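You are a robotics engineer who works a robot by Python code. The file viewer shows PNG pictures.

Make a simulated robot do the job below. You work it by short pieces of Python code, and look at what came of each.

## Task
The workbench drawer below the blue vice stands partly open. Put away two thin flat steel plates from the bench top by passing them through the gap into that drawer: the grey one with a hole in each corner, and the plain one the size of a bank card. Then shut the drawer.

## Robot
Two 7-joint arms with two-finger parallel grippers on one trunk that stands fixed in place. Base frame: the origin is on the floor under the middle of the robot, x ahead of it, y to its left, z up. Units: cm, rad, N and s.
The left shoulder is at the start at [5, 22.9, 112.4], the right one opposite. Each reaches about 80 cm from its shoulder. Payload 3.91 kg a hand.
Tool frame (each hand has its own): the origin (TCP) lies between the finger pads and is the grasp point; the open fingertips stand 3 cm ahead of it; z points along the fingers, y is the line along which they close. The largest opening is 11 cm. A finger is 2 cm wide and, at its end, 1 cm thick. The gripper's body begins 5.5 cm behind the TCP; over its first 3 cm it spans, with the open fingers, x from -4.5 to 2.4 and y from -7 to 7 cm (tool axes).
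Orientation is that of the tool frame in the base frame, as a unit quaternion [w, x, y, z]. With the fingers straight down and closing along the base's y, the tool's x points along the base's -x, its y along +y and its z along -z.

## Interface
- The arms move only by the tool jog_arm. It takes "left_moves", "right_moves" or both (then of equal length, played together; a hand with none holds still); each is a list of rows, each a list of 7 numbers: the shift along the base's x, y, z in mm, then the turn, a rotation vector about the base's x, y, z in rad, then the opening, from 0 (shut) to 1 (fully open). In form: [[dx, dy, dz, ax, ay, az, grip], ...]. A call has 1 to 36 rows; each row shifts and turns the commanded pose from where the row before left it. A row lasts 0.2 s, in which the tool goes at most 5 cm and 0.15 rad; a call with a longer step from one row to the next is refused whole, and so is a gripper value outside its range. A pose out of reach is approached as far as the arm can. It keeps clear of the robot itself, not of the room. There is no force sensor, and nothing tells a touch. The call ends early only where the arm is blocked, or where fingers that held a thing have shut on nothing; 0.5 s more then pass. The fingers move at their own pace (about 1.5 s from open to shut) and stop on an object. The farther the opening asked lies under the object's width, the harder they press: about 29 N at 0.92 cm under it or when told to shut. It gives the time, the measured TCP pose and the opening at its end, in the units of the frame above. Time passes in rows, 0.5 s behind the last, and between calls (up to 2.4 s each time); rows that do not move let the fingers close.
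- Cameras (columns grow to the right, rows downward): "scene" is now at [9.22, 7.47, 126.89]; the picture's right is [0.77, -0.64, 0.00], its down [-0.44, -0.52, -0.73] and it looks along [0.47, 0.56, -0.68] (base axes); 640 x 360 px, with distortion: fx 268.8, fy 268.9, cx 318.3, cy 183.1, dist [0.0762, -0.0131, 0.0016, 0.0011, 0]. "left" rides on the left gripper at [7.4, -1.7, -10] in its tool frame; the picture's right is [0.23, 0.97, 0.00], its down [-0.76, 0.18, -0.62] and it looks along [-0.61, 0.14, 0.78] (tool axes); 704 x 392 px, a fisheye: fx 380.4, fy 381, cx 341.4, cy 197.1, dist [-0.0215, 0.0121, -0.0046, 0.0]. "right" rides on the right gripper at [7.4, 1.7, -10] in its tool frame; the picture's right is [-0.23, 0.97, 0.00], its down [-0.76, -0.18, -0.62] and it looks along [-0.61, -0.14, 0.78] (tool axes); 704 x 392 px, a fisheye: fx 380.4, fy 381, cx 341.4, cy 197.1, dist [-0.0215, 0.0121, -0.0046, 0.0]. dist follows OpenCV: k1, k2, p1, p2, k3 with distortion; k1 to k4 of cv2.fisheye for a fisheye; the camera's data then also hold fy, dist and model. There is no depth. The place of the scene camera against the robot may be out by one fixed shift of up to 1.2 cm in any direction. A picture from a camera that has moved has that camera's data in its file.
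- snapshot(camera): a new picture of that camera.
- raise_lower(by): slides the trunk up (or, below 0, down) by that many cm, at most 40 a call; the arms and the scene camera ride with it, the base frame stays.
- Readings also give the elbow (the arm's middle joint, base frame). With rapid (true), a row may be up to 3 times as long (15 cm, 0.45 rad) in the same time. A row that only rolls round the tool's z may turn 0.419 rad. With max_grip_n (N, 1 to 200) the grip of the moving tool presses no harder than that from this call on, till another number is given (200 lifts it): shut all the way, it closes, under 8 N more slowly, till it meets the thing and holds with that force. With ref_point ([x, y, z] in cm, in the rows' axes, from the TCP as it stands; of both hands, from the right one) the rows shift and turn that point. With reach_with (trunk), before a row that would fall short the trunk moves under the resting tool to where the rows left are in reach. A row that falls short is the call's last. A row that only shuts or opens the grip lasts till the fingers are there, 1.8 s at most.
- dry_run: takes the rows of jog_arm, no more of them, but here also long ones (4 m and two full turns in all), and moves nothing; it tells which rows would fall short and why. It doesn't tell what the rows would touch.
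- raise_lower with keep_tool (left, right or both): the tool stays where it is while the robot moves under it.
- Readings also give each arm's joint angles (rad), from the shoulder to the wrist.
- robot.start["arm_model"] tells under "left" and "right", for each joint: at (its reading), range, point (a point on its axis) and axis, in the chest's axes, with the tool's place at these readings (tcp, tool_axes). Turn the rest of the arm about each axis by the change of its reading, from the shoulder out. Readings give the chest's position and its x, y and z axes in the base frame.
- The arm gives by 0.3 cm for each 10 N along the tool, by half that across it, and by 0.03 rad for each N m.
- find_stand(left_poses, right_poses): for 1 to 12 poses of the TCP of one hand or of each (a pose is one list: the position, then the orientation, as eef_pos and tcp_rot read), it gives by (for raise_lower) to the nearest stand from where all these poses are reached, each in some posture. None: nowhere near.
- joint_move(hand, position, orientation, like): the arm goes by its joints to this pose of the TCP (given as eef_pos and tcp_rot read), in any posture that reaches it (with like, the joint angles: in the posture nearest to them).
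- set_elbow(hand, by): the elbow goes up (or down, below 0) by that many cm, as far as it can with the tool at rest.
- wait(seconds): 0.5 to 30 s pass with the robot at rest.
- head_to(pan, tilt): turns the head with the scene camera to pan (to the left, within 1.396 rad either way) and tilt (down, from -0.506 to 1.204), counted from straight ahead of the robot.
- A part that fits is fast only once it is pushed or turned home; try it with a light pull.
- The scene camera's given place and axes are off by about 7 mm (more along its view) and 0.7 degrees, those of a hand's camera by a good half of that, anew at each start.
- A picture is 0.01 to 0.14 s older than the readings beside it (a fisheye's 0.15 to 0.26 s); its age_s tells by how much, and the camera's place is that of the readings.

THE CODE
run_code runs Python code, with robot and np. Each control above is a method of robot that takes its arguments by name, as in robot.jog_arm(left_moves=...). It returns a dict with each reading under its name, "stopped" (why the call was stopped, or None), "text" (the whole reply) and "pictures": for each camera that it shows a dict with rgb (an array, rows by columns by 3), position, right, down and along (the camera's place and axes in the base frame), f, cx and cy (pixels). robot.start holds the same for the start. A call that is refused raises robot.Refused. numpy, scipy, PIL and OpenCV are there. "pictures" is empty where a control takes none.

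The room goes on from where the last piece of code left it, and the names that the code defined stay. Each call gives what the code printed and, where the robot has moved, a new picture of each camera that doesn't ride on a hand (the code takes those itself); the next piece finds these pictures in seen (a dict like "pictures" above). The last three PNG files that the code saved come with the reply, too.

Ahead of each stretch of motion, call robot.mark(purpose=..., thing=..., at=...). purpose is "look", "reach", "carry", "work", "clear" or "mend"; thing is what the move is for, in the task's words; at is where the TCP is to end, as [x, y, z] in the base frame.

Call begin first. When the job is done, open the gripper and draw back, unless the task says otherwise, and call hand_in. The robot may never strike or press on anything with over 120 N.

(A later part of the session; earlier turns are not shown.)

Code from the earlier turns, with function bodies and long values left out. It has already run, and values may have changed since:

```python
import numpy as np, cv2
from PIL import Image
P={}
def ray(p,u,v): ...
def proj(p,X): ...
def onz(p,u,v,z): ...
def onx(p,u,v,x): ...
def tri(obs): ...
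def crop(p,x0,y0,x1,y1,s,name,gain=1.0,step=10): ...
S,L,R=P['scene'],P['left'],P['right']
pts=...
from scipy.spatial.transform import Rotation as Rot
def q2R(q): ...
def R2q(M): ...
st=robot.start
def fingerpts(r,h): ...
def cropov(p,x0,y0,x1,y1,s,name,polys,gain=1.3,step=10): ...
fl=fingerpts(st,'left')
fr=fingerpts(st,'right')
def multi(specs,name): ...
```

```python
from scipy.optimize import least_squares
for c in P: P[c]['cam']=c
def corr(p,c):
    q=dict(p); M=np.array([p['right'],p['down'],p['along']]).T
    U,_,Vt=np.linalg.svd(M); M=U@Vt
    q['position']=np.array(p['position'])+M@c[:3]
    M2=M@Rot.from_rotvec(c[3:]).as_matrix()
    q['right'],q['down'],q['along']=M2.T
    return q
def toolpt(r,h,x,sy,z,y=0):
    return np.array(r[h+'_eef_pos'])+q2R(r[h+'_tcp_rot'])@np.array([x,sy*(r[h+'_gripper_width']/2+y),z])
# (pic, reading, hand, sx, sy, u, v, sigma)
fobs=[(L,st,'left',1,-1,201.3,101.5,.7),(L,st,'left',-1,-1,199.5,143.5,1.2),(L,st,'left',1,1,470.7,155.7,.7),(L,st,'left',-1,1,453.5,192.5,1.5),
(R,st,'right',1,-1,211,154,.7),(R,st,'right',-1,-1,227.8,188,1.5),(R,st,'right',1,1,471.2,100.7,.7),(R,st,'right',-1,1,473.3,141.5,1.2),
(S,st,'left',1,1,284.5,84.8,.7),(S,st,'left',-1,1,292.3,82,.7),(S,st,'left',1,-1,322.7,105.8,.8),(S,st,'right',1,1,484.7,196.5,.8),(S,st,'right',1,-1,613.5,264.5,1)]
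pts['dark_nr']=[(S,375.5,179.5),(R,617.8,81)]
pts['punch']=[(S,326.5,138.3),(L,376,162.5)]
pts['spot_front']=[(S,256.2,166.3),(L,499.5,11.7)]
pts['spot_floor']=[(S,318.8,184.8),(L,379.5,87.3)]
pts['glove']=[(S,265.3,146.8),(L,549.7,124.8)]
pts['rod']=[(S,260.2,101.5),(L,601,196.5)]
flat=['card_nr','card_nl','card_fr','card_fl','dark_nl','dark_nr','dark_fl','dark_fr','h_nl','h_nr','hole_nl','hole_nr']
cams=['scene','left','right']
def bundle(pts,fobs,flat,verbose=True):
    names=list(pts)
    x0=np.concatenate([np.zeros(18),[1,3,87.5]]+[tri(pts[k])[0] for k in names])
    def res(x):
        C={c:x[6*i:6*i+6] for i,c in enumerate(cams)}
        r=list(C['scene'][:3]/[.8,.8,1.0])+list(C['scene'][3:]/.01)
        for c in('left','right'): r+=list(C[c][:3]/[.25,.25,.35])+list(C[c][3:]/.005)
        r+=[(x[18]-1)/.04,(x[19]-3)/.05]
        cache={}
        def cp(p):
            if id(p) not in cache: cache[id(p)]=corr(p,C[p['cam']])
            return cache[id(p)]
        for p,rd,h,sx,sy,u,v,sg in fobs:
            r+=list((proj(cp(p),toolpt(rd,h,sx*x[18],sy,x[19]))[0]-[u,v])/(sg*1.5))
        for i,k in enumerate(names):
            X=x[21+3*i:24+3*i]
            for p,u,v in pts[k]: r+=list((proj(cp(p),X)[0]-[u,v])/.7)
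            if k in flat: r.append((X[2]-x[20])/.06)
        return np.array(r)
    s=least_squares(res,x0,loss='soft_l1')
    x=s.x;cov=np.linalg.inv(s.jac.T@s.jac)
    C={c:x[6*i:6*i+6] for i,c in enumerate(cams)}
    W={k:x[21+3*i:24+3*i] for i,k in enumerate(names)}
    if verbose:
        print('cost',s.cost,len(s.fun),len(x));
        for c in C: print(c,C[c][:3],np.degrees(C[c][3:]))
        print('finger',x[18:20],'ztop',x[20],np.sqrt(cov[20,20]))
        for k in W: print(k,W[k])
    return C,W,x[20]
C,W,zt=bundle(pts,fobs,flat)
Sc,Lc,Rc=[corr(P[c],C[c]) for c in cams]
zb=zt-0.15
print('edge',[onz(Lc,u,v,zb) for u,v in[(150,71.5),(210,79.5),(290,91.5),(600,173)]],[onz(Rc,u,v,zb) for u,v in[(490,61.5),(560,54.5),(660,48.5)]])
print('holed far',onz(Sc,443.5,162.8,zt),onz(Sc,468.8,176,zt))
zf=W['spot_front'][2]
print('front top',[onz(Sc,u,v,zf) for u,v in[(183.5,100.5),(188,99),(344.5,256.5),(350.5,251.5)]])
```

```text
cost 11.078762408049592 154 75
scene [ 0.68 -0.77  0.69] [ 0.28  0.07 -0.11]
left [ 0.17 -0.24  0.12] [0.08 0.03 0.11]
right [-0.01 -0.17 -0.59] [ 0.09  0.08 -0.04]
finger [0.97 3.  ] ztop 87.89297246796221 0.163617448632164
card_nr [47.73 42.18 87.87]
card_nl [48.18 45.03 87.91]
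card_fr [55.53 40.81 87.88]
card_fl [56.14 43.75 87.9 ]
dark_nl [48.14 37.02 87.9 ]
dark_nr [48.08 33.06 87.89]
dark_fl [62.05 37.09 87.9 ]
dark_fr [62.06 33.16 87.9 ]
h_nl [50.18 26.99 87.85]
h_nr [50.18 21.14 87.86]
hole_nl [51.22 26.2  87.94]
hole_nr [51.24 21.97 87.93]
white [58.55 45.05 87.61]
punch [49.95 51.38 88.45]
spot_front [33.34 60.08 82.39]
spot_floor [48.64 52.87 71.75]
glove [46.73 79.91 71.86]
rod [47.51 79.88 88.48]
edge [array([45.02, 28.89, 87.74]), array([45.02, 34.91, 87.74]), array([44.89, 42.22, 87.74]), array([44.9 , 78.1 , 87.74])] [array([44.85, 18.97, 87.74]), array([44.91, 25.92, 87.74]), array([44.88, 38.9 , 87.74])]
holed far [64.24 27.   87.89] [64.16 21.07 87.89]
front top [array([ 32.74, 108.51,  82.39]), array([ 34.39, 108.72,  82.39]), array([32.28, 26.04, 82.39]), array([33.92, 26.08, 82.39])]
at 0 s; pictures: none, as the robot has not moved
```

```python
print('underside',[onx(Lc,u,v,44.9) for u,v in[(172,54.5),(193,57),(420,99.5)]],[onx(Sc,u,v,44.9) for u,v in[(390.5,223.5),(324.5,173.5),(244,111.5)]])
robot.mark(purpose='look',thing='steel plates on the bench top',at=list(st['left_eef_pos']))
r=robot.head_to(pan=0.45,tilt=0.75)
print(r['text'])
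def snap(c):
    rr=robot.snapshot(camera=c); p=rr['pictures'][c]; p['cam']=c; return p
def save(p,name,s=2,gain=1.2):
    a=np.clip(255*(p['rgb']/255.)**(1/gain),0,255).astype(np.uint8)
    Image.fromarray(cv2.resize(a,None,fx=s,fy=s,interpolation=cv2.INTER_CUBIC)).save(name)
S1=snap('scene'); save(S1,'a.png')
def box(r,h,x0,x1,y0,y1,z):
    p=np.array(r[h+'_eef_pos']);M=q2R(r[h+'_tcp_rot'])
    return np.array([p+M@np.array(v) for v in[(x0,y0,z),(x1,y0,z),(x1,y1,z),(x0,y1,z)]])
cropov(Sc,235,0,365,115,8,'b.png',[box(st,'left',-4.5,2.4,-7,7,-5.5),box(st,'left',-4.5,2.4,-7,7,-8.5),fl[:4],fl[4:]],1.6)
```

```text
underside [array([44.9 , 29.17, 82.99]), array([44.9 , 31.53, 82.97]), array([44.9 , 55.22, 82.55])] [array([44.9 , 25.4 , 82.71]), array([44.9 , 46.24, 82.66]), array([44.9 , 87.39, 82.9 ])]
time_s: 1.3
left_eef_pos: [39.03, 45.19, 108.71]
left_tcp_rot: [0.001, 0.0, 1.0, 0.001]
left_gripper_width: 11.0
left_joint angles: [-0.243, 1.962, 0.412, 1.691, 1.967, -1.665, 0.267]
left_elbow: [9.86, 51.33, 124.36]
right_eef_pos: [41.01, 7.04, 106.98]
right_tcp_rot: [0.0, 0.0, 1.0, 0.0]
right_gripper_width: 10.98
right_joint angles: [1.571, -0.044, -1.127, 1.428, 1.503, -2.011, 1.454]
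right_elbow: [35.83, -19.8, 113.4]
trunk travel left (down, up): [-34.4, 15.9]
chest position: [-0.04, -0.12, 112.41]
chest axes: [[1.0, 0.0, 0.0], [0.0, 1.0, 0.0], [0.0, 0.0, 1.0]]
head pan, tilt: [0.452, 0.75]
at 1 s; pictures: scene, a.png, b.png
```

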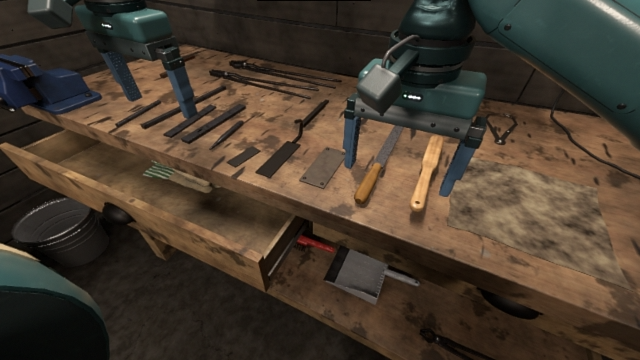

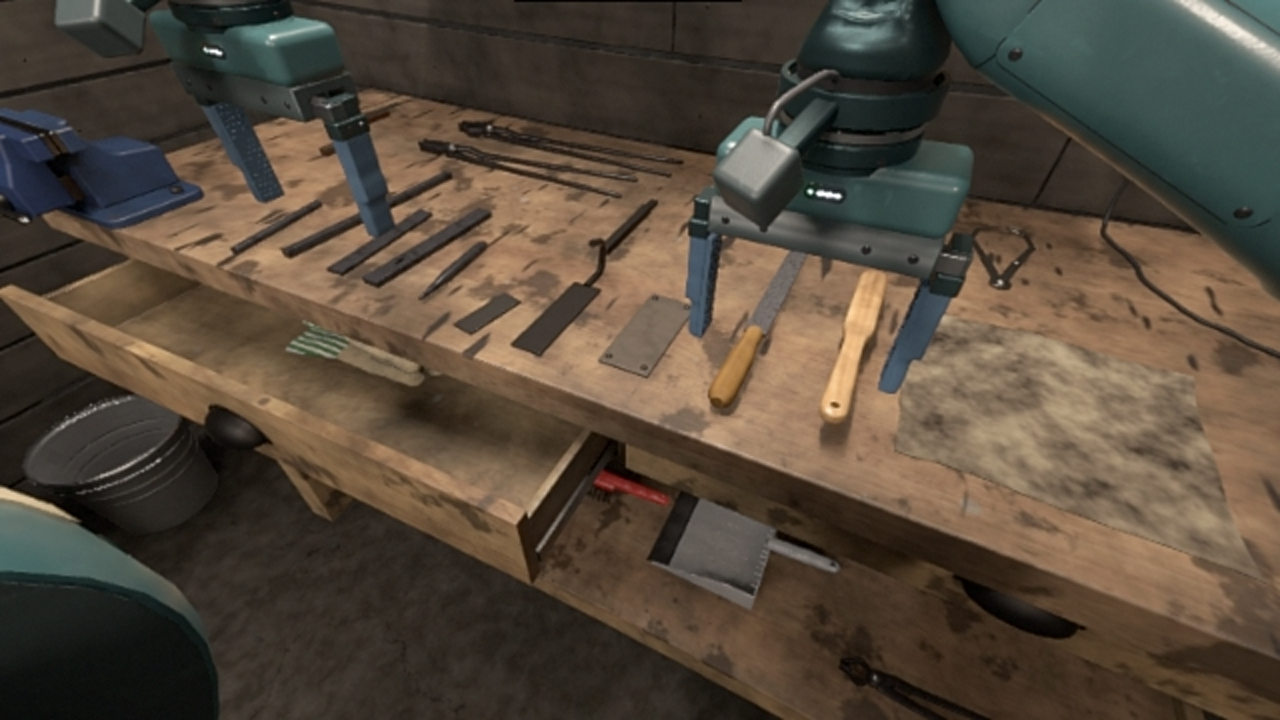

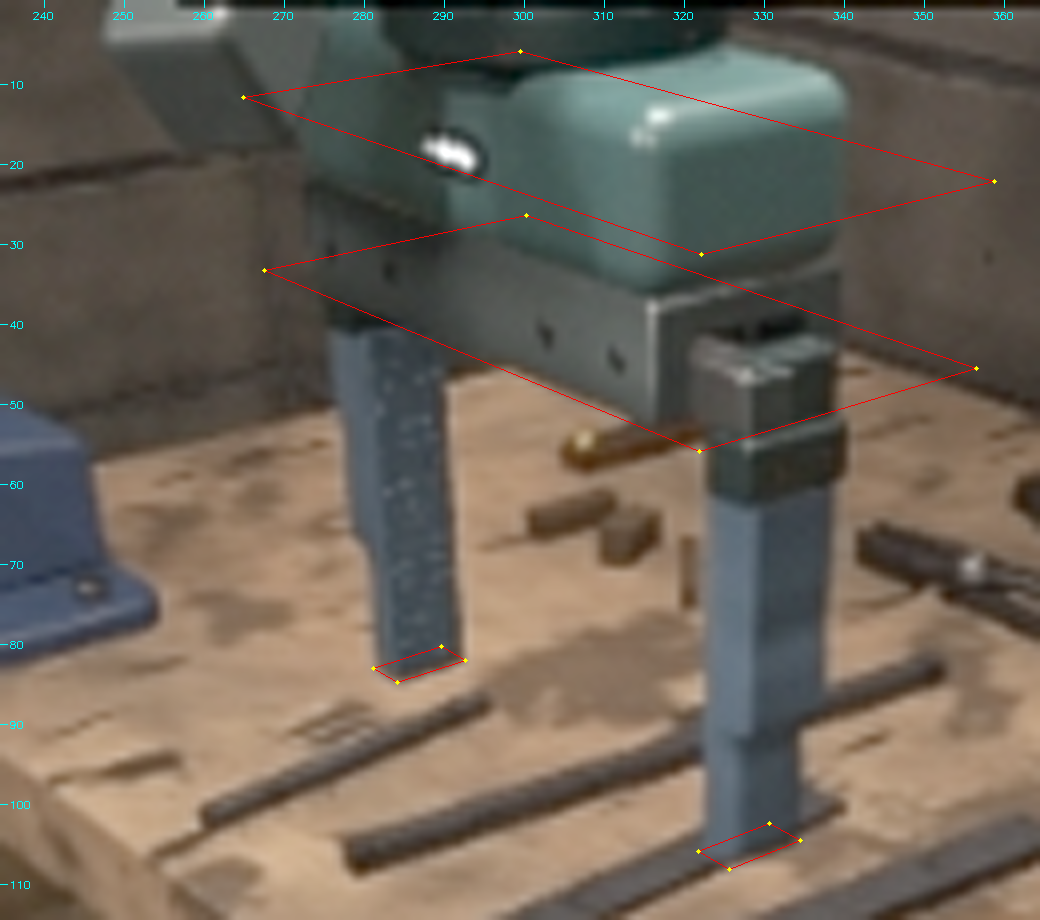

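```python
S1c=corr(S1,C['scene'])
Mr=q2R(st['right_tcp_rot']);pr=np.array(st['right_eef_pos'])
for a,b in[((590,147),(382,115)),((556,114),(357,86))]:
    X,e=tri([(Sc,*a),(S1c,*b)]);print(X,e,Mr.T@(X-pr))
for x in (31,32,33):
    X=onx(S1c,382,115,x);print(Mr.T@(X-pr))
print(proj(S1c,[W['h_nl'],W['h_nr'],W['card_nl'],W['spot_front']]))
print(robot.dry_run(left_moves=[[170,-211,-155,0,0,0,.72],[0,0,-27,0,0,0,.72],[0,0,40,0,0,0,.5],[-200,130,0,0,0,0,.5],[0,0,-80,0,.21,0,.5],[43,0,-10,0,0,0,.5],[0,0,-100,0,-.38,0,.5]])['text'])
crop(S1,0,130,330,300,4,'a.png',1.6)
crop(S1,420,220,640,360,5,'b.png',1.9)
```

```text
[ 32.54   8.04 116.6 ] [0.13913282370591637, 0.13913282370592847] [ 8.47  1.   -9.62]
[ 33.75  10.67 117.67] [0.13609808396726253, 0.13609808396725614] [  7.26   3.63 -10.69]
[ 10.01   0.66 -10.3 ]
[ 9.01  0.86 -9.76]
[ 8.01  1.06 -9.22]
[[297.95 179.63]
 [322.26 187.77]
 [225.55 161.83]
 [131.54 199.86]]
left hand would fall short: row 1, 2, 3 (row 1: joint 1, 2 at its end (1 is at the shoulder); short by 1.2 cm and 0.0 rad; another posture of the arm reaches the last pose; with reach_with the robot looks for a place from which the rows are in reach)
at 1 s; pictures: scene, a.png, b.png
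```

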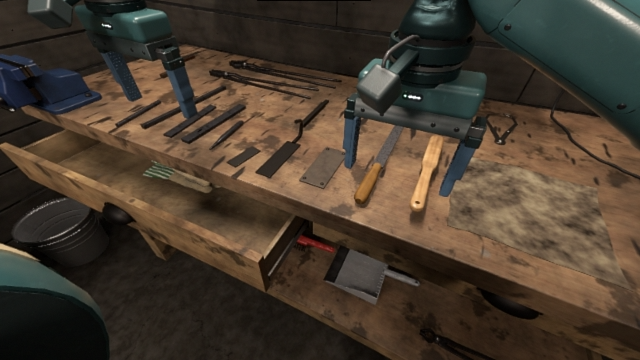

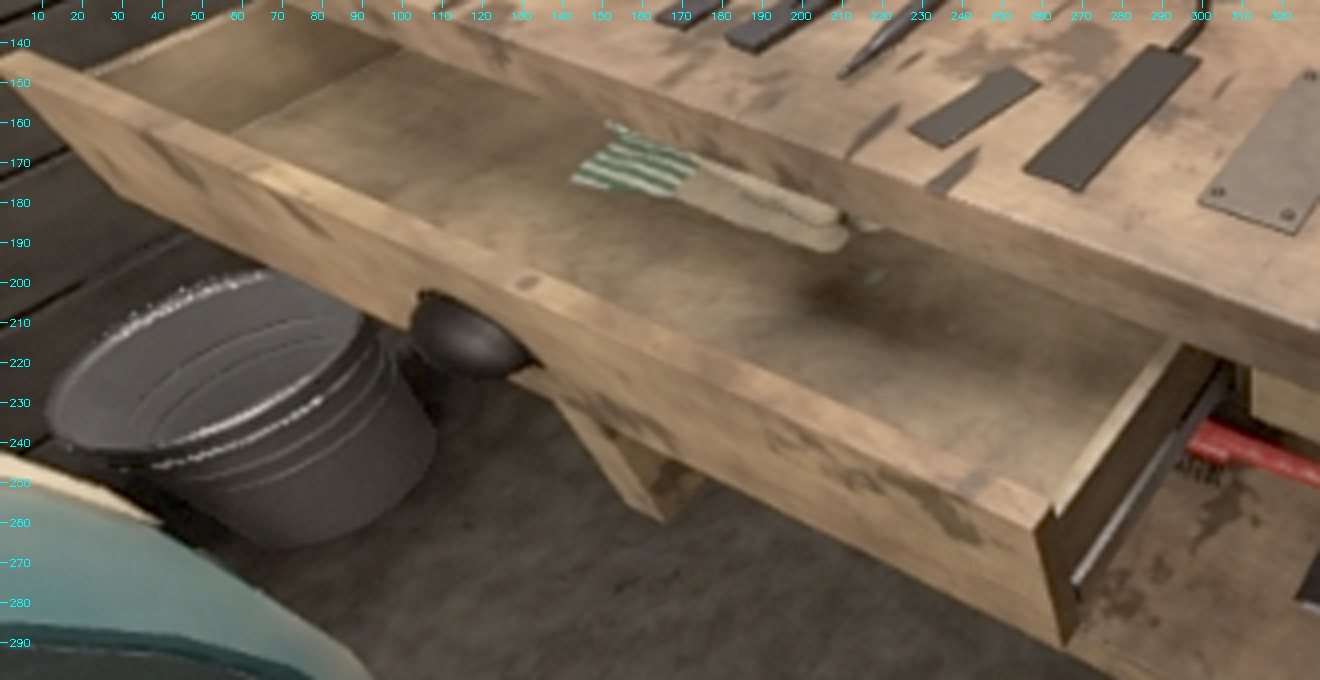

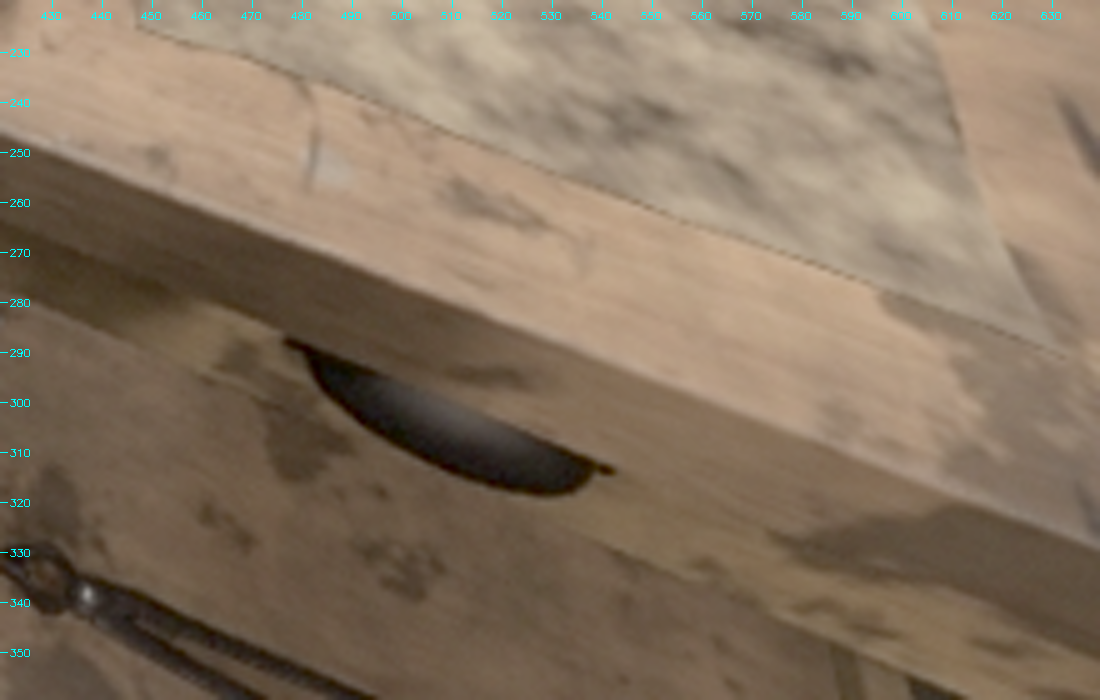

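```python
AM=st['arm_model']['left']
def fk(q,cz=112.41):
    M=np.eye(3);t=np.zeros(3);Pn=[]
    for i in range(7):
        p=np.array(AM['point'][i]);a=np.array(AM['axis'][i]);a=a/np.linalg.norm(a)
        Pn.append(M@p+t)
        Ri=Rot.from_rotvec(a*(q[i]-AM['at'][i])).as_matrix()
        t=t+M@(p-Ri@p);M=M@Ri
    off=np.array([-0.0,-0.0,cz])
    return M@np.array(AM['tcp'])+t+off,M@np.array(AM['tool_axes']).T,np.array(Pn)+off
rng=np.array(AM['range'])
Rd=np.diag([-1.,1,-1])
def ik(p,M,q0,cz=112.41,ez=None):
    def f(q):
        a,b,c=fk(q,cz)
        r=list(a-p)+list(20*Rot.from_matrix(b@M.T).as_rotvec())+list(.02*(q-q0))
        if ez is not None: r.append(.1*(c[3][2]-ez))
        return r
    s=least_squares(f,np.clip(q0,rng[:,0]+.02,rng[:,1]-.02),bounds=(rng[:,0]+.01,rng[:,1]-.01))
    return s.x,np.linalg.norm(s.fun[:6])
q0=np.array(st['left_joint angles'])
for cz in(104,108,112.41,116):
    q,e=ik(np.array([55.8,24.05,90.5]),Rd,np.array([-1,2.4,1,1,2,-1.5,0.5]),cz);print(cz,q,e,fk(q,cz)[2][3])
for ez in(106,109,112,115,118):
    q,e=ik(np.array([55.8,24.05,90.5]),Rd,np.array([1.3,.6,-1.3,1,1.6,-1.5,0.5]),ez=ez);print(ez,q,e,fk(q)[2][3])
for dx in(140,150,160,170):
    print(dx,robot.dry_run(left_moves=[[dx,-211,-155,0,0,0,.72],[0,0,-27,0,0,0,.72]])['text'])
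```

```text
104 [-1.14  2.56  1.01  1.3   2.   -1.38  0.57] 0.08837922803694337 [ 29.79  38.63 114.17]
108 [-1.14  2.56  0.9   1.36  2.03 -1.24  0.58] 0.7244029945384572 [ 29.8   38.74 117.97]
112.41 [-1.14  2.56  0.78  1.42  2.04 -1.06  0.58] 1.8560299788786934 [ 29.79  38.87 122.18]
116 [-1.14  2.56  0.68  1.48  2.05 -0.92  0.59] 3.1164403864172345 [ 29.77  38.99 125.62]
106 [ 1.3   0.63 -1.2   1.31  1.3  -1.71  0.62] 1.3785922624766135e-05 [ 30.35  39.67 106.  ]
109 [ 1.43  0.66 -1.43  1.31  1.45 -1.6   0.64] 1.4128232143832285e-05 [ 30.51  40.3  109.  ]
112 [ 1.56  0.66 -1.65  1.31  1.59 -1.49  0.64] 1.4690782983471984e-05 [ 30.68  40.38 112.  ]
115 [ 1.69  0.64 -1.87  1.31  1.73 -1.38  0.63] 1.57982668750866e-05 [ 30.86  39.92 115.  ]
118 [ 1.82  0.6  -2.1   1.31  1.88 -1.26  0.61] 2.004943186441943e-05 [ 31.06  38.87 118.  ]
140 every row is in reach
150 left hand would fall short: row 2 (row 2: joint 1, 2 at its end (1 is at the shoulder); short by 1.0 cm and 0.0 rad; another posture of the arm reaches the last pose; with reach_with the robot looks for a place from which the rows are in reach)
160 left hand would fall short: row 1, 2 (row 1: joint 1, 2 at its end (1 is at the shoulder); short by 0.4 cm and 0.0 rad; another posture of the arm reaches the last pose; with reach_with the robot looks for a place from which the rows are in reach)
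170 left hand would fall short: row 1, 2 (row 1: joint 1, 2 at its end (1 is at the shoulder); short by 1.2 cm and 0.0 rad; another posture of the arm reaches the last pose; with reach_with the robot looks for a place from which the rows are in reach)
at 1 s; pictures: scene
```

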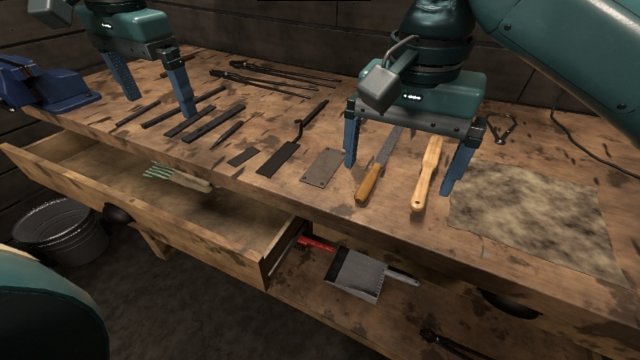

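```python
for ez in(109,113,117):
    q1,e=ik(np.array([55.8,24.05,97]),Rd,np.array([1.3,.6,-1.3,1,1.6,-1.5,0.5]),ez=ez)
    print(ez,q1)
    for s in np.linspace(0,1,11):
        a,b,c=fk(q0+(q1-q0)*s);print('  ',a,b[:,2],b[:,0],c[3])
# later poses in that branch
q=q1
for p,ry in[([36,37,94],0),([36,37,86],.21),([40.5,37,85],.21),([40,37,76],-.17),([52,43,90.5],0),([39,47,75],0),([25,55,77],-1.2),([45,55,77],-1.2)]:
    q,e=ik(np.array(p),Rot.from_rotvec([0,ry,0]).as_matrix()@Rd,q);print(p,q,round(e,3),fk(q)[2][3])
```

```text
109 [ 1.41  0.63 -1.18  1.3   1.36 -1.82  0.63]
   [ 39.04  45.23 108.76] [-0. -0. -1.] [-1. -0.  0.] [  9.8   51.25 124.16]
   [ 37.67  49.18 106.56] [ 0.03 -0.07 -1.  ] [-0.99 -0.15 -0.02] [  7.58  52.75 120.62]
   [ 36.97  51.34 103.3 ] [ 0.04 -0.14 -0.99] [-0.97 -0.26 -0.  ] [  6.64  53.64 116.59]
   [37.32 51.63 99.56] [ 0.04 -0.22 -0.97] [-0.95 -0.32  0.03] [  7.05  53.9  112.49]
   [38.8  50.18 95.99] [ 0.03 -0.29 -0.96] [-0.94 -0.34  0.08] [  8.77  53.52 108.75]
   [41.23 47.23 93.16] [ 0.   -0.33 -0.94] [-0.94 -0.33  0.11] [ 11.63  52.51 105.76]
   [44.27 43.15 91.45] [-0.03 -0.35 -0.94] [-0.95 -0.28  0.14] [ 15.34  50.91 103.83]
   [47.52 38.39 91.04] [-0.06 -0.32 -0.94] [-0.97 -0.21  0.14] [ 19.54  48.75 103.16]
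   [50.65 33.37 91.91] [-0.08 -0.25 -0.96] [-0.98 -0.14  0.12] [ 23.82  46.09 103.85]
   [53.45 28.5  93.94] [-0.06 -0.15 -0.99] [-1.   -0.07  0.07] [ 27.76  43.   105.85]
   [55.8  24.05 97.  ] [-0. -0. -1.] [-1.  0.  0.] [ 31.01  39.55 109.  ]
113 [ 1.59  0.66 -1.48  1.3   1.56 -1.67  0.64]
   [ 39.04  45.23 108.76] [-0. -0. -1.] [-1. -0.  0.] [  9.8   51.25 124.16]
   [ 37.63  49.05 106.33] [ 0.03 -0.08 -1.  ] [-0.99 -0.16 -0.01] [  7.46  52.74 120.71]
   [ 37.01  50.9  102.84] [ 0.04 -0.18 -0.98] [-0.96 -0.27  0.  ] [  6.49  53.63 116.74]
   [37.55 50.75 98.95] [ 0.05 -0.27 -0.96] [-0.94 -0.33  0.04] [  6.98  53.9  112.73]
   [39.26 48.78 95.37] [ 0.03 -0.34 -0.94] [-0.94 -0.34  0.09] [  8.86  53.56 109.17]
   [41.85 45.32 92.67] [ 0.   -0.39 -0.92] [-0.94 -0.31  0.13] [ 11.92  52.6  106.48]
   [44.9  40.89 91.18] [-0.03 -0.41 -0.91] [-0.95 -0.26  0.15] [ 15.8   51.07 105.01]
   [48.01 36.03 90.97] [-0.07 -0.37 -0.92] [-0.97 -0.19  0.15] [ 20.08  49.01 104.94]
   [50.9  31.31 91.95] [-0.09 -0.29 -0.95] [-0.99 -0.12  0.12] [ 24.28  46.49 106.34]
   [53.48 27.2  93.98] [-0.07 -0.17 -0.98] [-1.   -0.05  0.08] [ 27.95  43.57 109.1 ]
   [55.8  24.05 97.  ] [-0. -0. -1.] [-1.  0.  0.] [ 30.71  40.33 113.  ]
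117 [ 1.77  0.65 -1.78  1.3   1.74 -1.53  0.63]
   [ 39.04  45.23 108.76] [-0. -0. -1.] [-1. -0.  0.] [  9.8   51.25 124.16]
   [ 37.58  48.91 106.  ] [ 0.03 -0.1  -0.99] [-0.99 -0.17 -0.01] [  7.32  52.76 120.67]
   [ 37.08  50.39 102.17] [ 0.05 -0.22 -0.97] [-0.96 -0.28  0.01] [  6.36  53.65 116.62]
   [37.86 49.66 98.05] [ 0.05 -0.32 -0.94] [-0.94 -0.33  0.06] [  7.01  53.9  112.59]
   [39.83 46.98 94.44] [ 0.04 -0.41 -0.91] [-0.94 -0.33  0.11] [  9.18  53.51 109.13]
   [42.58 42.85 91.9 ] [ 0.   -0.47 -0.89] [-0.95 -0.29  0.15] [ 12.55  52.5  106.74]
   [45.6  37.93 90.66] [-0.04 -0.47 -0.88] [-0.96 -0.22  0.17] [ 16.69  50.91 105.78]
   [48.48 32.97 90.67] [-0.09 -0.43 -0.9 ] [-0.98 -0.15  0.16] [ 21.07  48.81 106.42]
   [51.07 28.66 91.75] [-0.1  -0.33 -0.94] [-0.99 -0.08  0.14] [ 25.14  46.26 108.65]
   [53.46 25.57 93.81] [-0.08 -0.19 -0.98] [-1.   -0.03  0.08] [ 28.39  43.34 112.29]
   [55.8  24.05 97.  ] [-0.  0. -1.] [-1.  0.  0.] [ 30.43  40.15 117.  ]
[36, 37, 94] [ 1.79  1.44 -1.79  2.09  1.6  -1.56  0.64] 0.0 [ 10.81  53.41 113.28]
[36, 37, 86] [ 1.63  1.3  -1.89  1.91  1.62 -1.49  0.6 ] 0.0 [ 15.24  52.23 112.36]
[40.5, 37, 85] [ 1.6   1.16 -1.89  1.72  1.65 -1.46  0.54] 0.0 [ 19.06  50.6  112.17]
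[40, 37, 76] [ 1.39  1.28 -1.96  1.89  1.19 -0.93  0.76] 0.0 [ 15.51  52.01 109.75]
[52, 43, 90.5] [ 1.63  1.03 -1.76  1.29  1.64 -1.45  0.25] 0.0 [ 22.65  48.46 113.05]
[39, 47, 75] [ 1.37  1.33 -1.93  1.59  1.5  -1.02  0.3 ] 0.0 [ 14.04  52.51 109.82]
[25, 55, 77] [ 1.28  1.81 -2.56  1.71  1.38  0.89 -0.01] 0.0 [ -1.41  53.3  112.6 ]
[45, 55, 77] [ 1.36  1.38 -2.4   1.45  1.71  0.66 -0.  ] 0.0 [ 11.67  53.1  109.49]
at 1 s; pictures: none, as the robot has not moved
```

```python
q1,e=ik(np.array([55.8,24.05,102.5]),Rd,np.array([1.3,.6,-1.3,1,1.6,-1.5,0.5]),ez=112);print(q1)
print('min z',min(fk(q0+(q1-q0)*s)[0][2] for s in np.linspace(0,1,21)))
robot.mark(purpose='reach',thing='grey steel plate with a hole in each corner',at=[55.8,24.05,90.7])
r=robot.joint_move(hand='left',position=[55.8,24.05,102.5],orientation=[0,0,1,0],like=[float(v) for v in q1])
print(r['text'])
L1=snap('left');rL1=r;save(L1,'a.png')
```

```text
[ 1.53  0.61 -1.18  1.26  1.42 -1.9   0.62]
min z 93.91325565710368
time_s: 5.7
left_eef_pos: [55.72, 24.02, 102.65]
left_tcp_rot: [0.0, 0.002, 1.0, 0.0]
left_gripper_width: 11.0
left_joint angles: [1.571, 0.625, -1.278, 1.267, 1.482, -1.85, 0.628]
left_elbow: [31.0, 39.45, 113.42]
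right_eef_pos: [41.0, 7.04, 106.96]
right_tcp_rot: [0.0, 0.0, 1.0, 0.0]
right_gripper_width: 10.98
right_joint angles: [1.564, -0.042, -1.131, 1.431, 1.499, -2.005, 1.456]
right_elbow: [35.77, -19.94, 113.4]
trunk travel left (down, up): [-34.4, 15.9]
chest position: [0.14, -0.1, 112.63]
chest axes: [[1.0, 0.0, 0.0001], [0.0, 1.0, 0.0], [-0.0001, 0.0, 1.0]]
head pan, tilt: [0.452, 0.75]
at 6 s; pictures: scene, a.png
```

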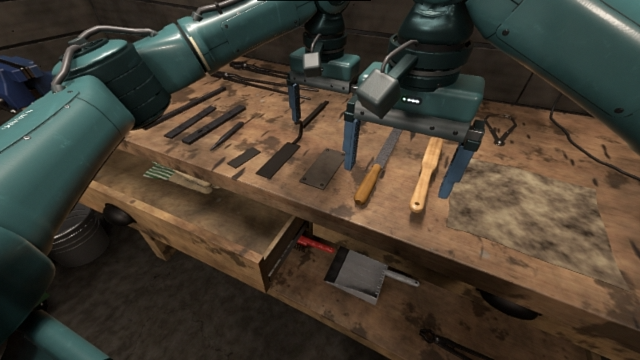

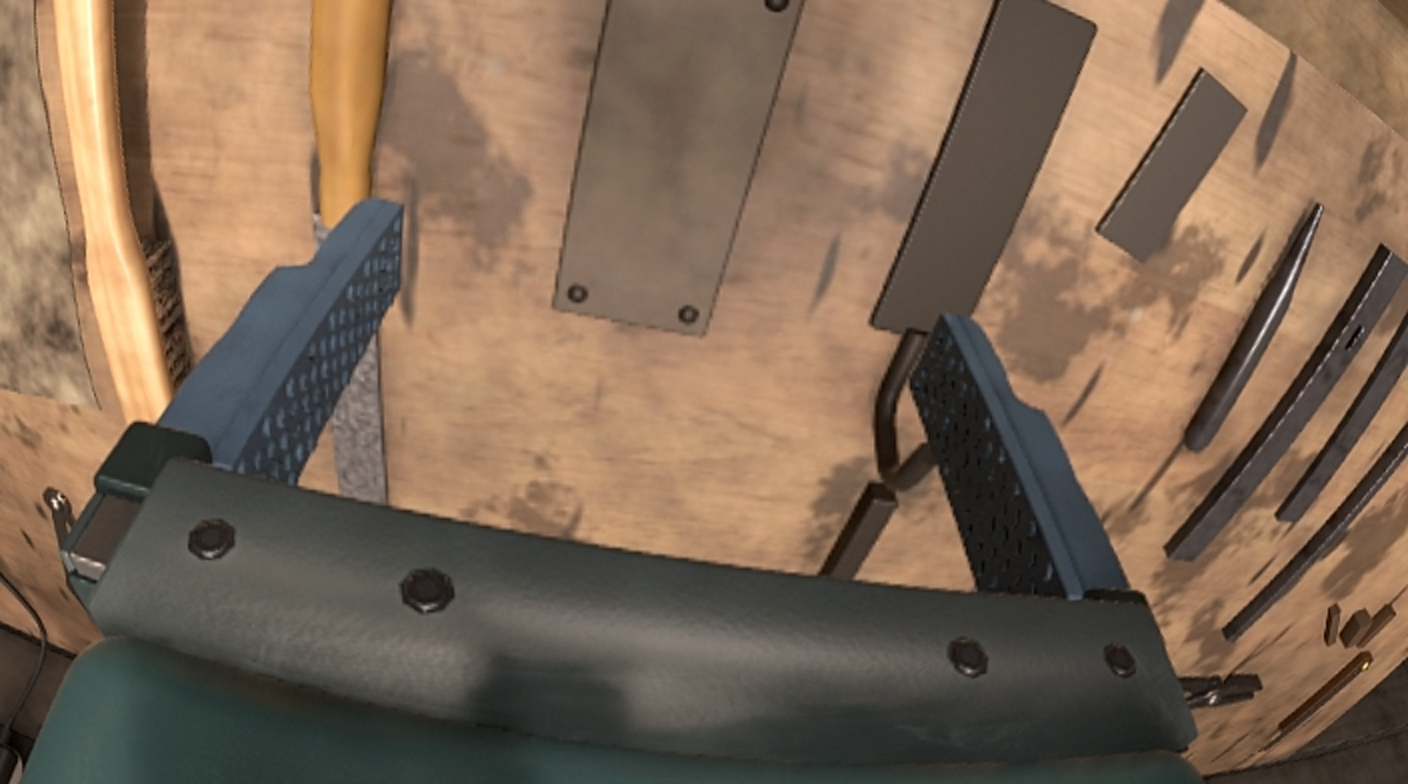

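```python
L1c=corr(L1,C['left'])
hp=np.array([W['h_nl'],W['h_nr'],[64.16,21.07,87.89],[64.24,27,87.89]])
cp_=np.array([W[k] for k in['card_nl','card_nr','card_fr','card_fl']]);dp=np.array([W[k] for k in['dark_nl','dark_nr','dark_fr','dark_fl']])
crop(L1,260,0,420,180,6,'a.png',1.2)
crop(L1,420,0,680,180,5,'b.png',1.2)
print(proj(L1c,hp),proj(L1c,cp_),proj(L1c,dp))
```

```text
[[404.54  -9.57]
 [312.61 -31.07]
 [276.56 154.43]
 [351.77 169.43]] [[622.28  53.87]
 [600.59  34.83]
 [548.4  115.86]
 [571.2  132.05]] [[547.66  12.89]
 [500.29  -9.23]
 [434.69 162.26]
 [477.89 172.12]]
at 6 s; pictures: a.png, b.png
```

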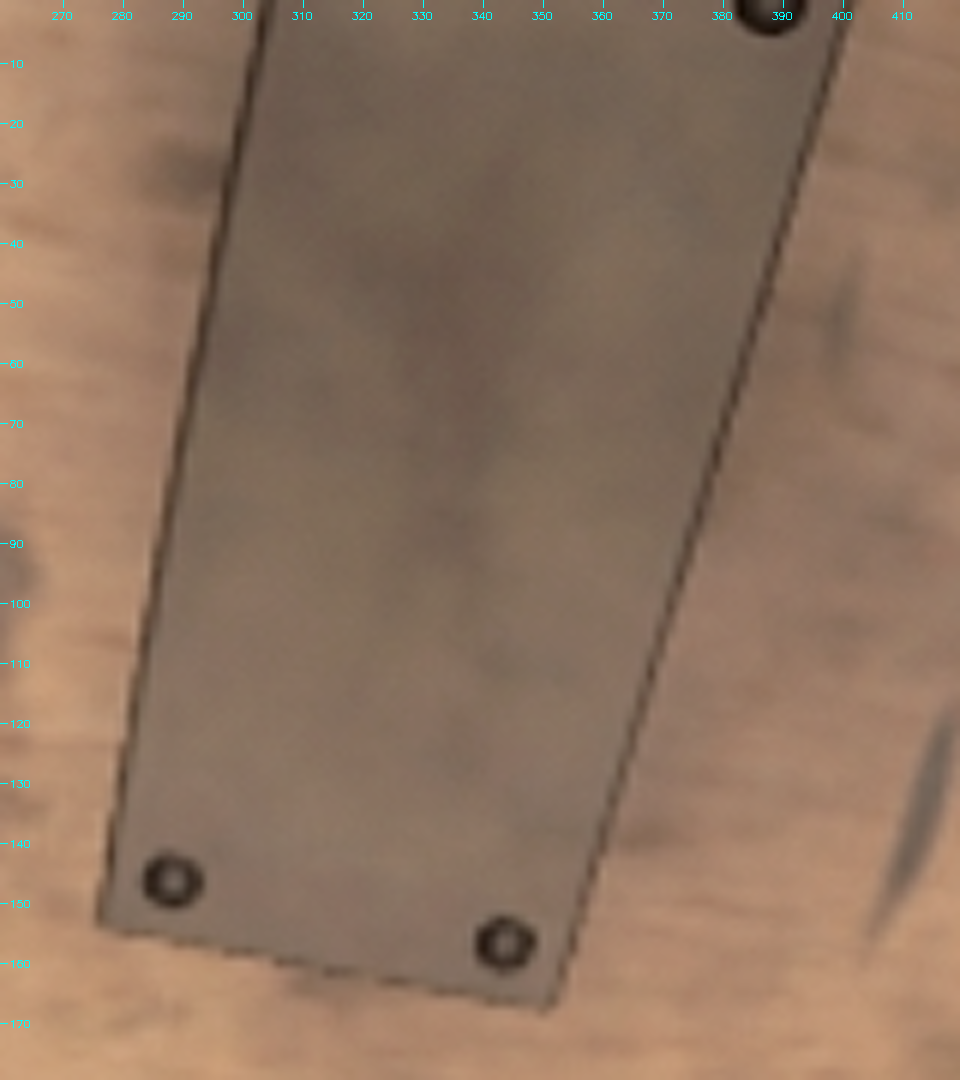

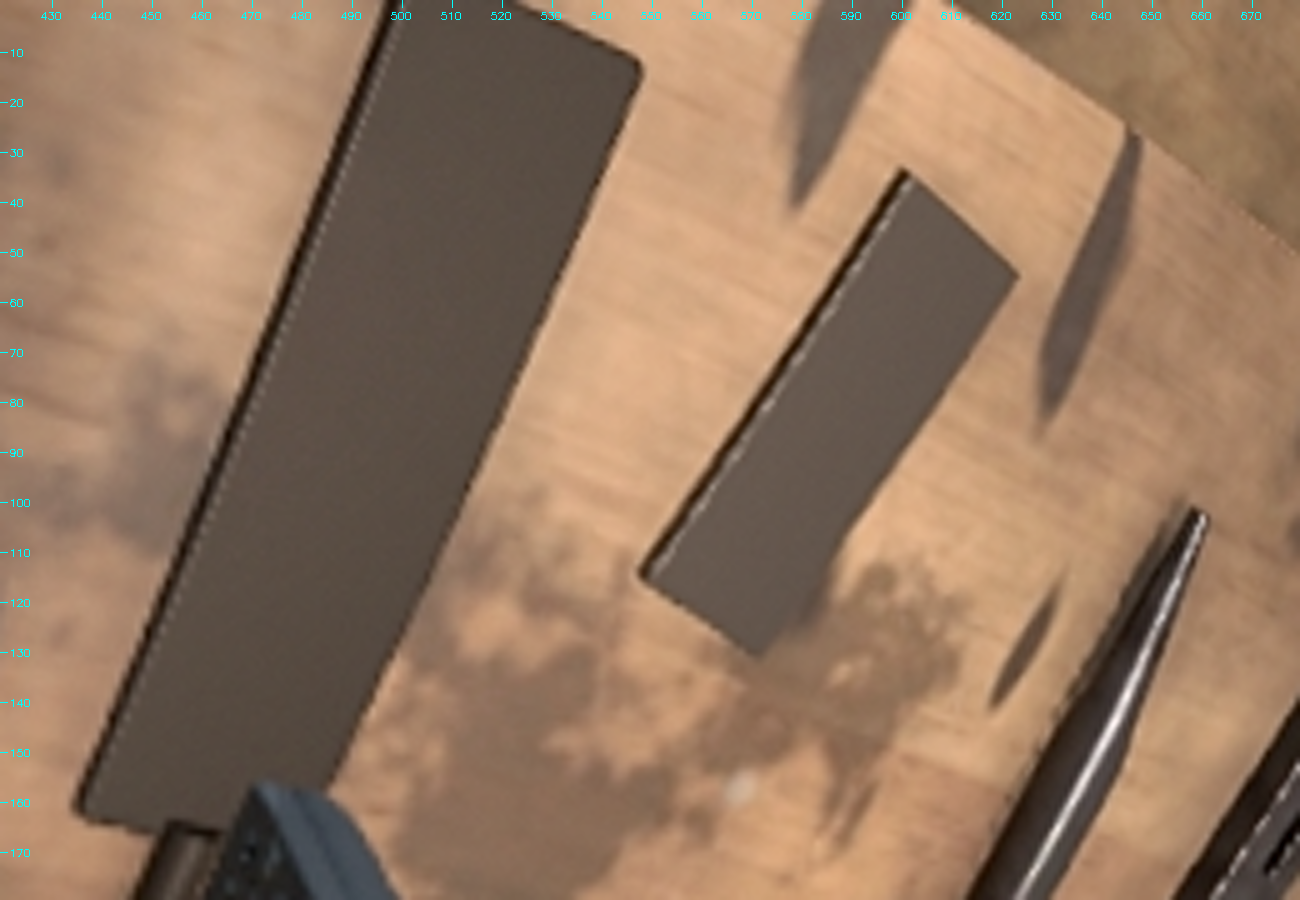

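```python
for k,uv in dict(card_nl=(623.5,54.4),card_nr=(601.5,34),card_fr=(548.5,115.5),card_fl=(571.5,131.3),dark_nl=(548.8,12),dark_fr=(435,162.5),white=(567.8,157),hole_nl=(388,0)).items(): pts[k].append((L1,*uv))
pts['h_fr']=[(S,468.8,176),(L1,275.5,154)];pts['h_fl']=[(S,443.5,162.8),(L1,352,168.7)]
flat=[k for k in flat if not k.startswith('hole')]+['h_fr','h_fl']
C,W,zt=bundle(pts,fobs,flat)
cmd={'p':np.array([55.8,24.05,102.5]),'R':Rd.copy(),'g':1.0}
def rows_to(p,Rm=None,g=None,n=6,ease=True,start=None):
    c=start or cmd
    p=np.array(p,float);Rm=c['R'] if Rm is None else Rm;g=c['g'] if g is None else g
    s=np.linspace(0,1,n+1)
    if ease: s=(1-np.cos(np.pi*s))/2
    rv=Rot.from_matrix(Rm@c['R'].T).as_rotvec()
    return [[*map(float,(p-c['p'])*10*d),*map(float,rv*d),float(g)] for d in np.diff(s)]
def run(rows,**kw):
    global r
    r=robot.jog_arm(left_moves=rows,**kw)
    for w in rows:
        cmd['p']=cmd['p']+np.array(w[:3])/10;cmd['R']=Rot.from_rotvec(w[3:6]).as_matrix()@cmd['R'];cmd['g']=w[6]
    print('stopped',r['stopped'],'| t',r['time_s'],'cmd',cmd['p'],'meas',r['left_eef_pos'],'rot err deg',np.degrees(Rot.from_matrix(q2R(r['left_tcp_rot'])@cmd['R'].T).as_rotvec()),'w',r['left_gripper_width'],'q',r['left_joint angles'])
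    return r
r=run(rows_to([56.0,24.05,91.6],g=7.5/11,n=7))
L2=snap('left');rL2=r;save(L2,'a.png')
```

```text
cost 11.067727353377597 178 81
scene [ 0.56 -0.82  0.7 ] [ 0.23  0.22 -0.09]
left [ 0.24 -0.23  0.12] [ 0.12 -0.22  0.07]
right [ 0.   -0.16 -0.59] [ 0.11  0.04 -0.01]
finger [0.97 3.  ] ztop 87.94698802877163 0.09744469232321226
card_nr [47.69 42.1  87.93]
card_nl [48.19 44.98 87.98]
card_fr [55.5  40.7  87.93]
card_fl [56.09 43.63 87.95]
dark_nl [48.09 36.96 87.97]
dark_nr [48.05 33.01 87.94]
dark_fl [61.99 36.99 87.96]
dark_fr [62.02 33.08 87.96]
h_nl [50.14 26.92 87.92]
h_nr [50.13 21.07 87.94]
hole_nl [51.07 26.08 88.18]
hole_nr [51.11 21.9  88.14]
white [58.52 44.94 87.65]
punch [49.92 51.27 88.5 ]
spot_front [33.37 59.95 82.44]
spot_floor [48.6  52.69 71.88]
glove [46.71 79.52 72.04]
rod [47.45 79.48 88.61]
h_fr [64.1  20.94 87.95]
h_fl [64.14 26.93 87.95]
stopped None | t 7.6 cmd [56.   24.05 91.6 ] meas [55.89, 24.21, 91.42] rot err deg [ 0.    0.   -0.23] w 7.54 q [1.403, 0.649, -1.353, 1.297, 1.412, -1.644, 0.627]
at 8 s; pictures: scene, a.png
```

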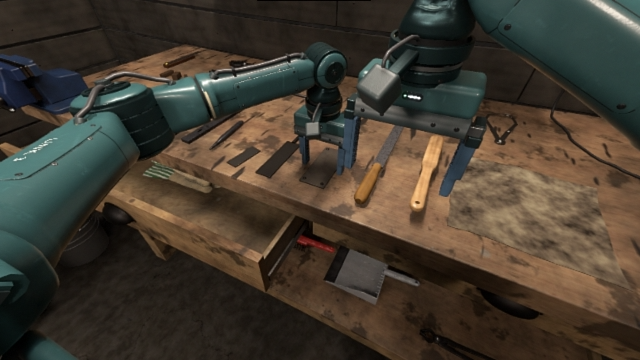

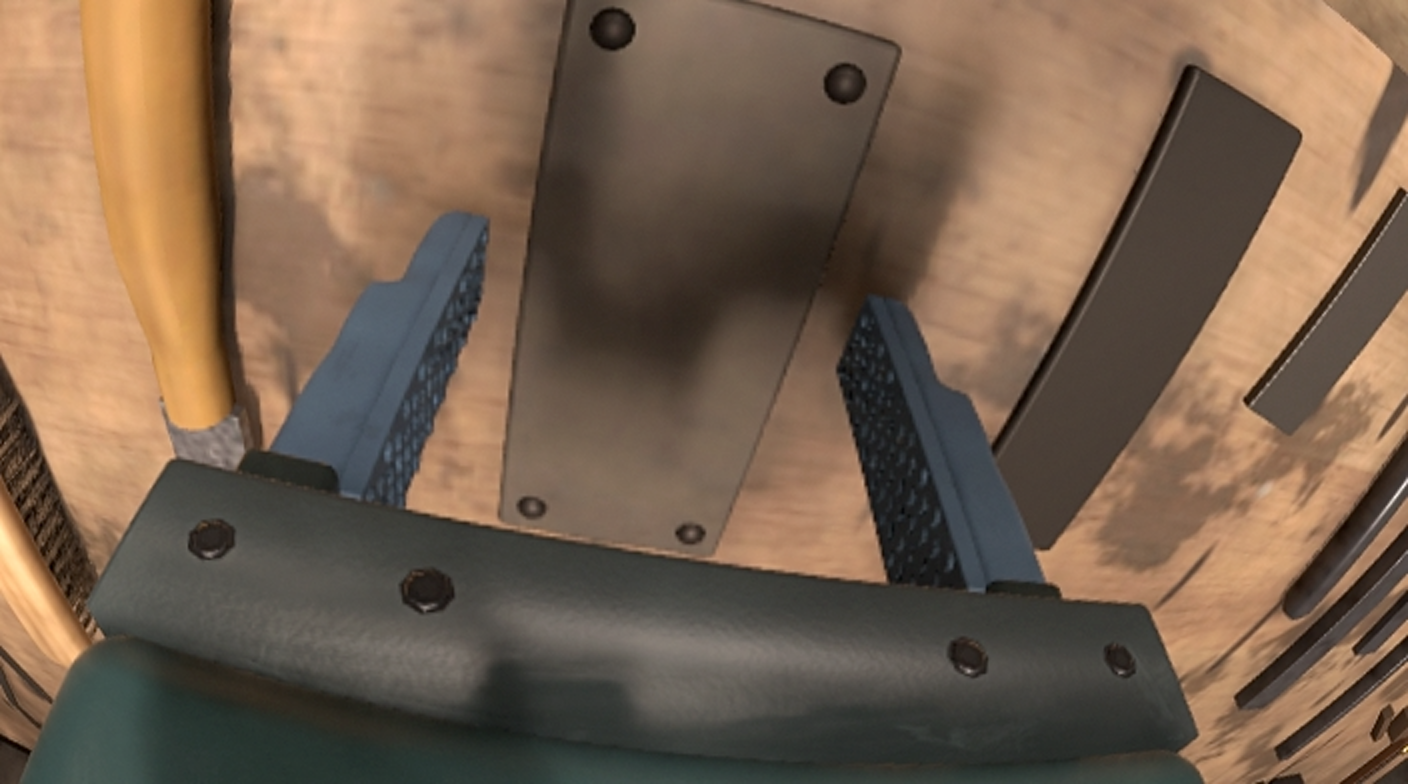

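```python
multi([(L2,400,0,470,70,7,1.2),(L2,230,230,380,300,6,1.2)],'a.png')
multi([(L2,580,20,704,130,6,1.2),(L2,600,170,680,260,7,1.2)],'b.png')
multi([(L2,210,95,280,165,8,1.5),(L2,390,135,460,205,8,1.5)],'c.png')
L2c=corr(L2,C['left'])
for k in['h_nl','h_fl','h_fr','dark_nl','dark_nr','card_nr','card_fr','card_fl','white']:print(k,proj(L2c,W[k]))
print(proj(L2c,[toolpt(rL2,'left',sx*.97,sy,3) for sy in(-1,1) for sx in(1,-1)]))
```

```text
h_nl [[449.54  22.55]]
h_fl [[354.46 279.56]]
h_fr [[245.89 261.27]]
dark_nl [[652.98  65.72]]
dark_nr [[597.15  29.9 ]]
card_nr [[704.82  95.65]]
card_fr [[625.04 203.5 ]]
card_fl [[646.05 218.96]]
white [[633.43 245.72]]
[[246.92 106.98]
 [242.36 149.81]
 [436.63 146.35]
 [420.4  184.36]]
at 8 s; pictures: a.png, b.png, c.png
```

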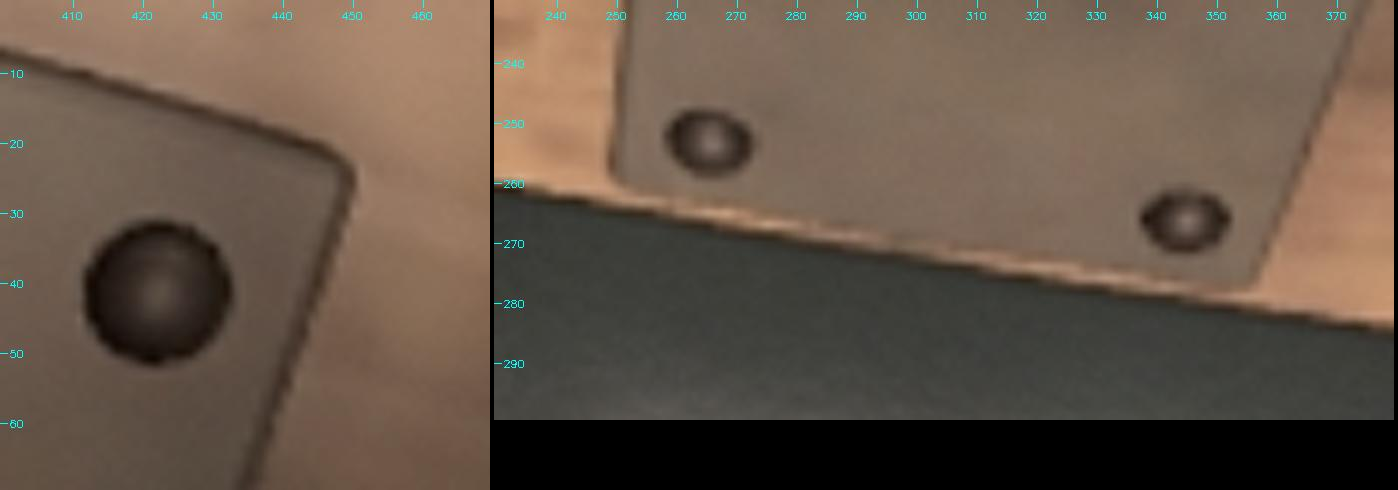

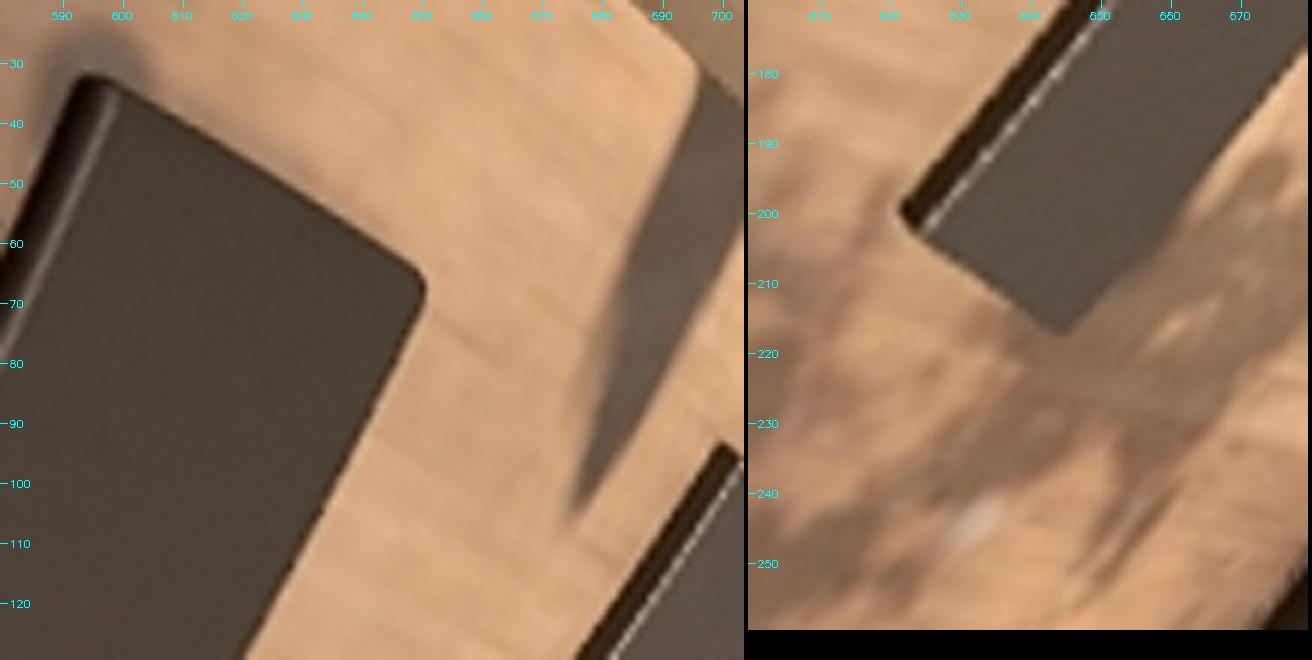

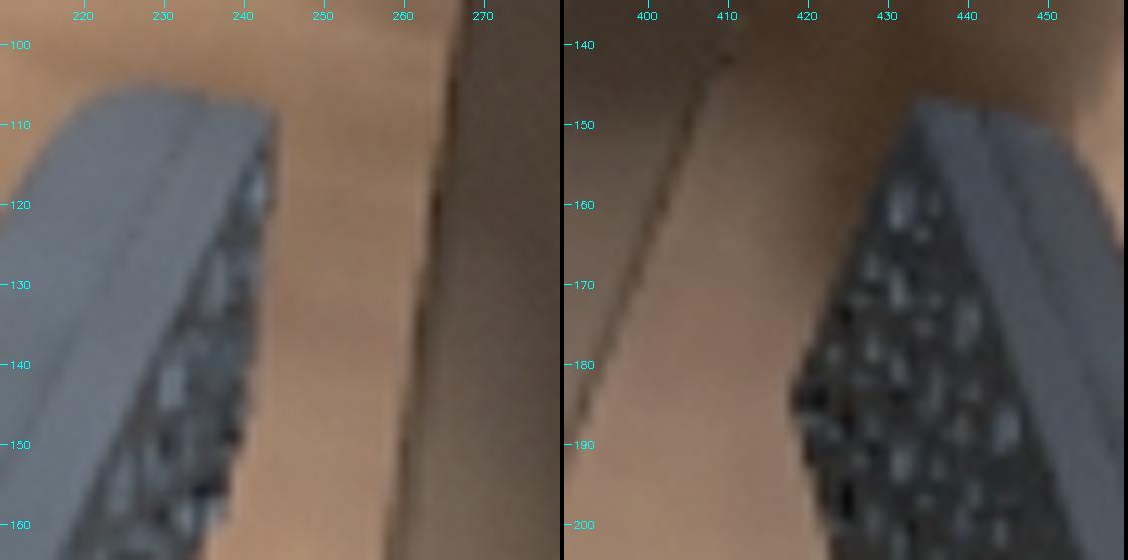

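```python
for k,uv in dict(h_nl=(451.5,22),h_fl=(355.6,278),h_fr=(248.5,260.3),hole_nl=(422.1,41.4),dark_nl=(652,66),card_nr=(703,96.5),card_fr=(624.2,203),card_fl=(644.6,217.5),white=(631.6,244.3)).items(): pts[k].append((L2,*uv))
pts['hole_fr']=[(L1,288.3,146.2),(L2,265.4,253.3)];pts['hole_fl']=[(L1,343.7,156.7),(L2,344.7,266.3)]
fobs+=[(L2,rL2,'left',1,-1,244.3,108.3,.7),(L2,rL2,'left',1,1,433.5,146.2,.7),(L2,rL2,'left',-1,1,417.7,184,1)]
C,W,zt=bundle(pts,fobs,flat)
L2c=corr(L2,C['left'])
for dz in(0,.1,.2,.3):print(dz,proj(L2c,W['card_fr']-[0,0,dz]))
```

```text
cost 23.840828450549807 210 87
scene [ 0.7  -0.8   0.68] [ 0.27  0.01 -0.06]
left [ 0.22 -0.23  0.08] [0.1  0.   0.16]
right [-0.02 -0.13 -0.6 ] [ 0.24  0.13 -0.02]
finger [0.97 3.  ] ztop 87.89131163305193 0.09852954478924328
card_nr [47.7  42.24 87.88]
card_nl [48.15 45.13 87.95]
card_fr [55.5  40.85 87.88]
card_fl [56.08 43.78 87.89]
dark_nl [48.07 37.08 87.93]
dark_nr [48.04 33.12 87.89]
dark_fl [62.   37.12 87.9 ]
dark_fr [62.03 33.21 87.9 ]
h_nl [50.09 27.04 87.88]
h_nr [50.13 21.16 87.87]
hole_nl [51.06 26.17 88.11]
hole_nr [51.13 21.99 88.04]
white [58.55 45.11 87.55]
punch [49.92 51.41 88.47]
spot_front [33.31 60.13 82.41]
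spot_floor [48.6  52.91 71.77]
glove [46.72 79.97 71.87]
rod [47.51 79.94 88.49]
h_fr [64.09 21.08 87.88]
h_fl [64.13 27.04 87.88]
hole_fr [63.19 21.95 87.94]
hole_fl [63.18 26.19 87.96]
0 [[624.4  202.93]]
0.1 [[623.57 201.83]]
0.2 [[622.75 200.73]]
0.3 [[621.93 199.64]]
at 8 s; pictures: none, as the robot has not moved
```

```python
rows=rows_to(cmd['p']+[0.1,-0.1,-0.95],n=3)
rows+=[[0,0,0,0,0,0,cmd['g']],[0,0,0,0,0,0,0]]
r=run(rows,max_grip_n=20)
L3=snap('left');rL3=r;save(L3,'a.png')
```

```text
stopped None | t 9.8 cmd [56.1  23.95 90.65] meas [56.06, 24.03, 90.95] rot err deg [ 0.11  0.   -0.11] w 5.98 q [1.395, 0.641, -1.354, 1.288, 1.405, -1.637, 0.625]
at 10 s; pictures: scene, a.png
```

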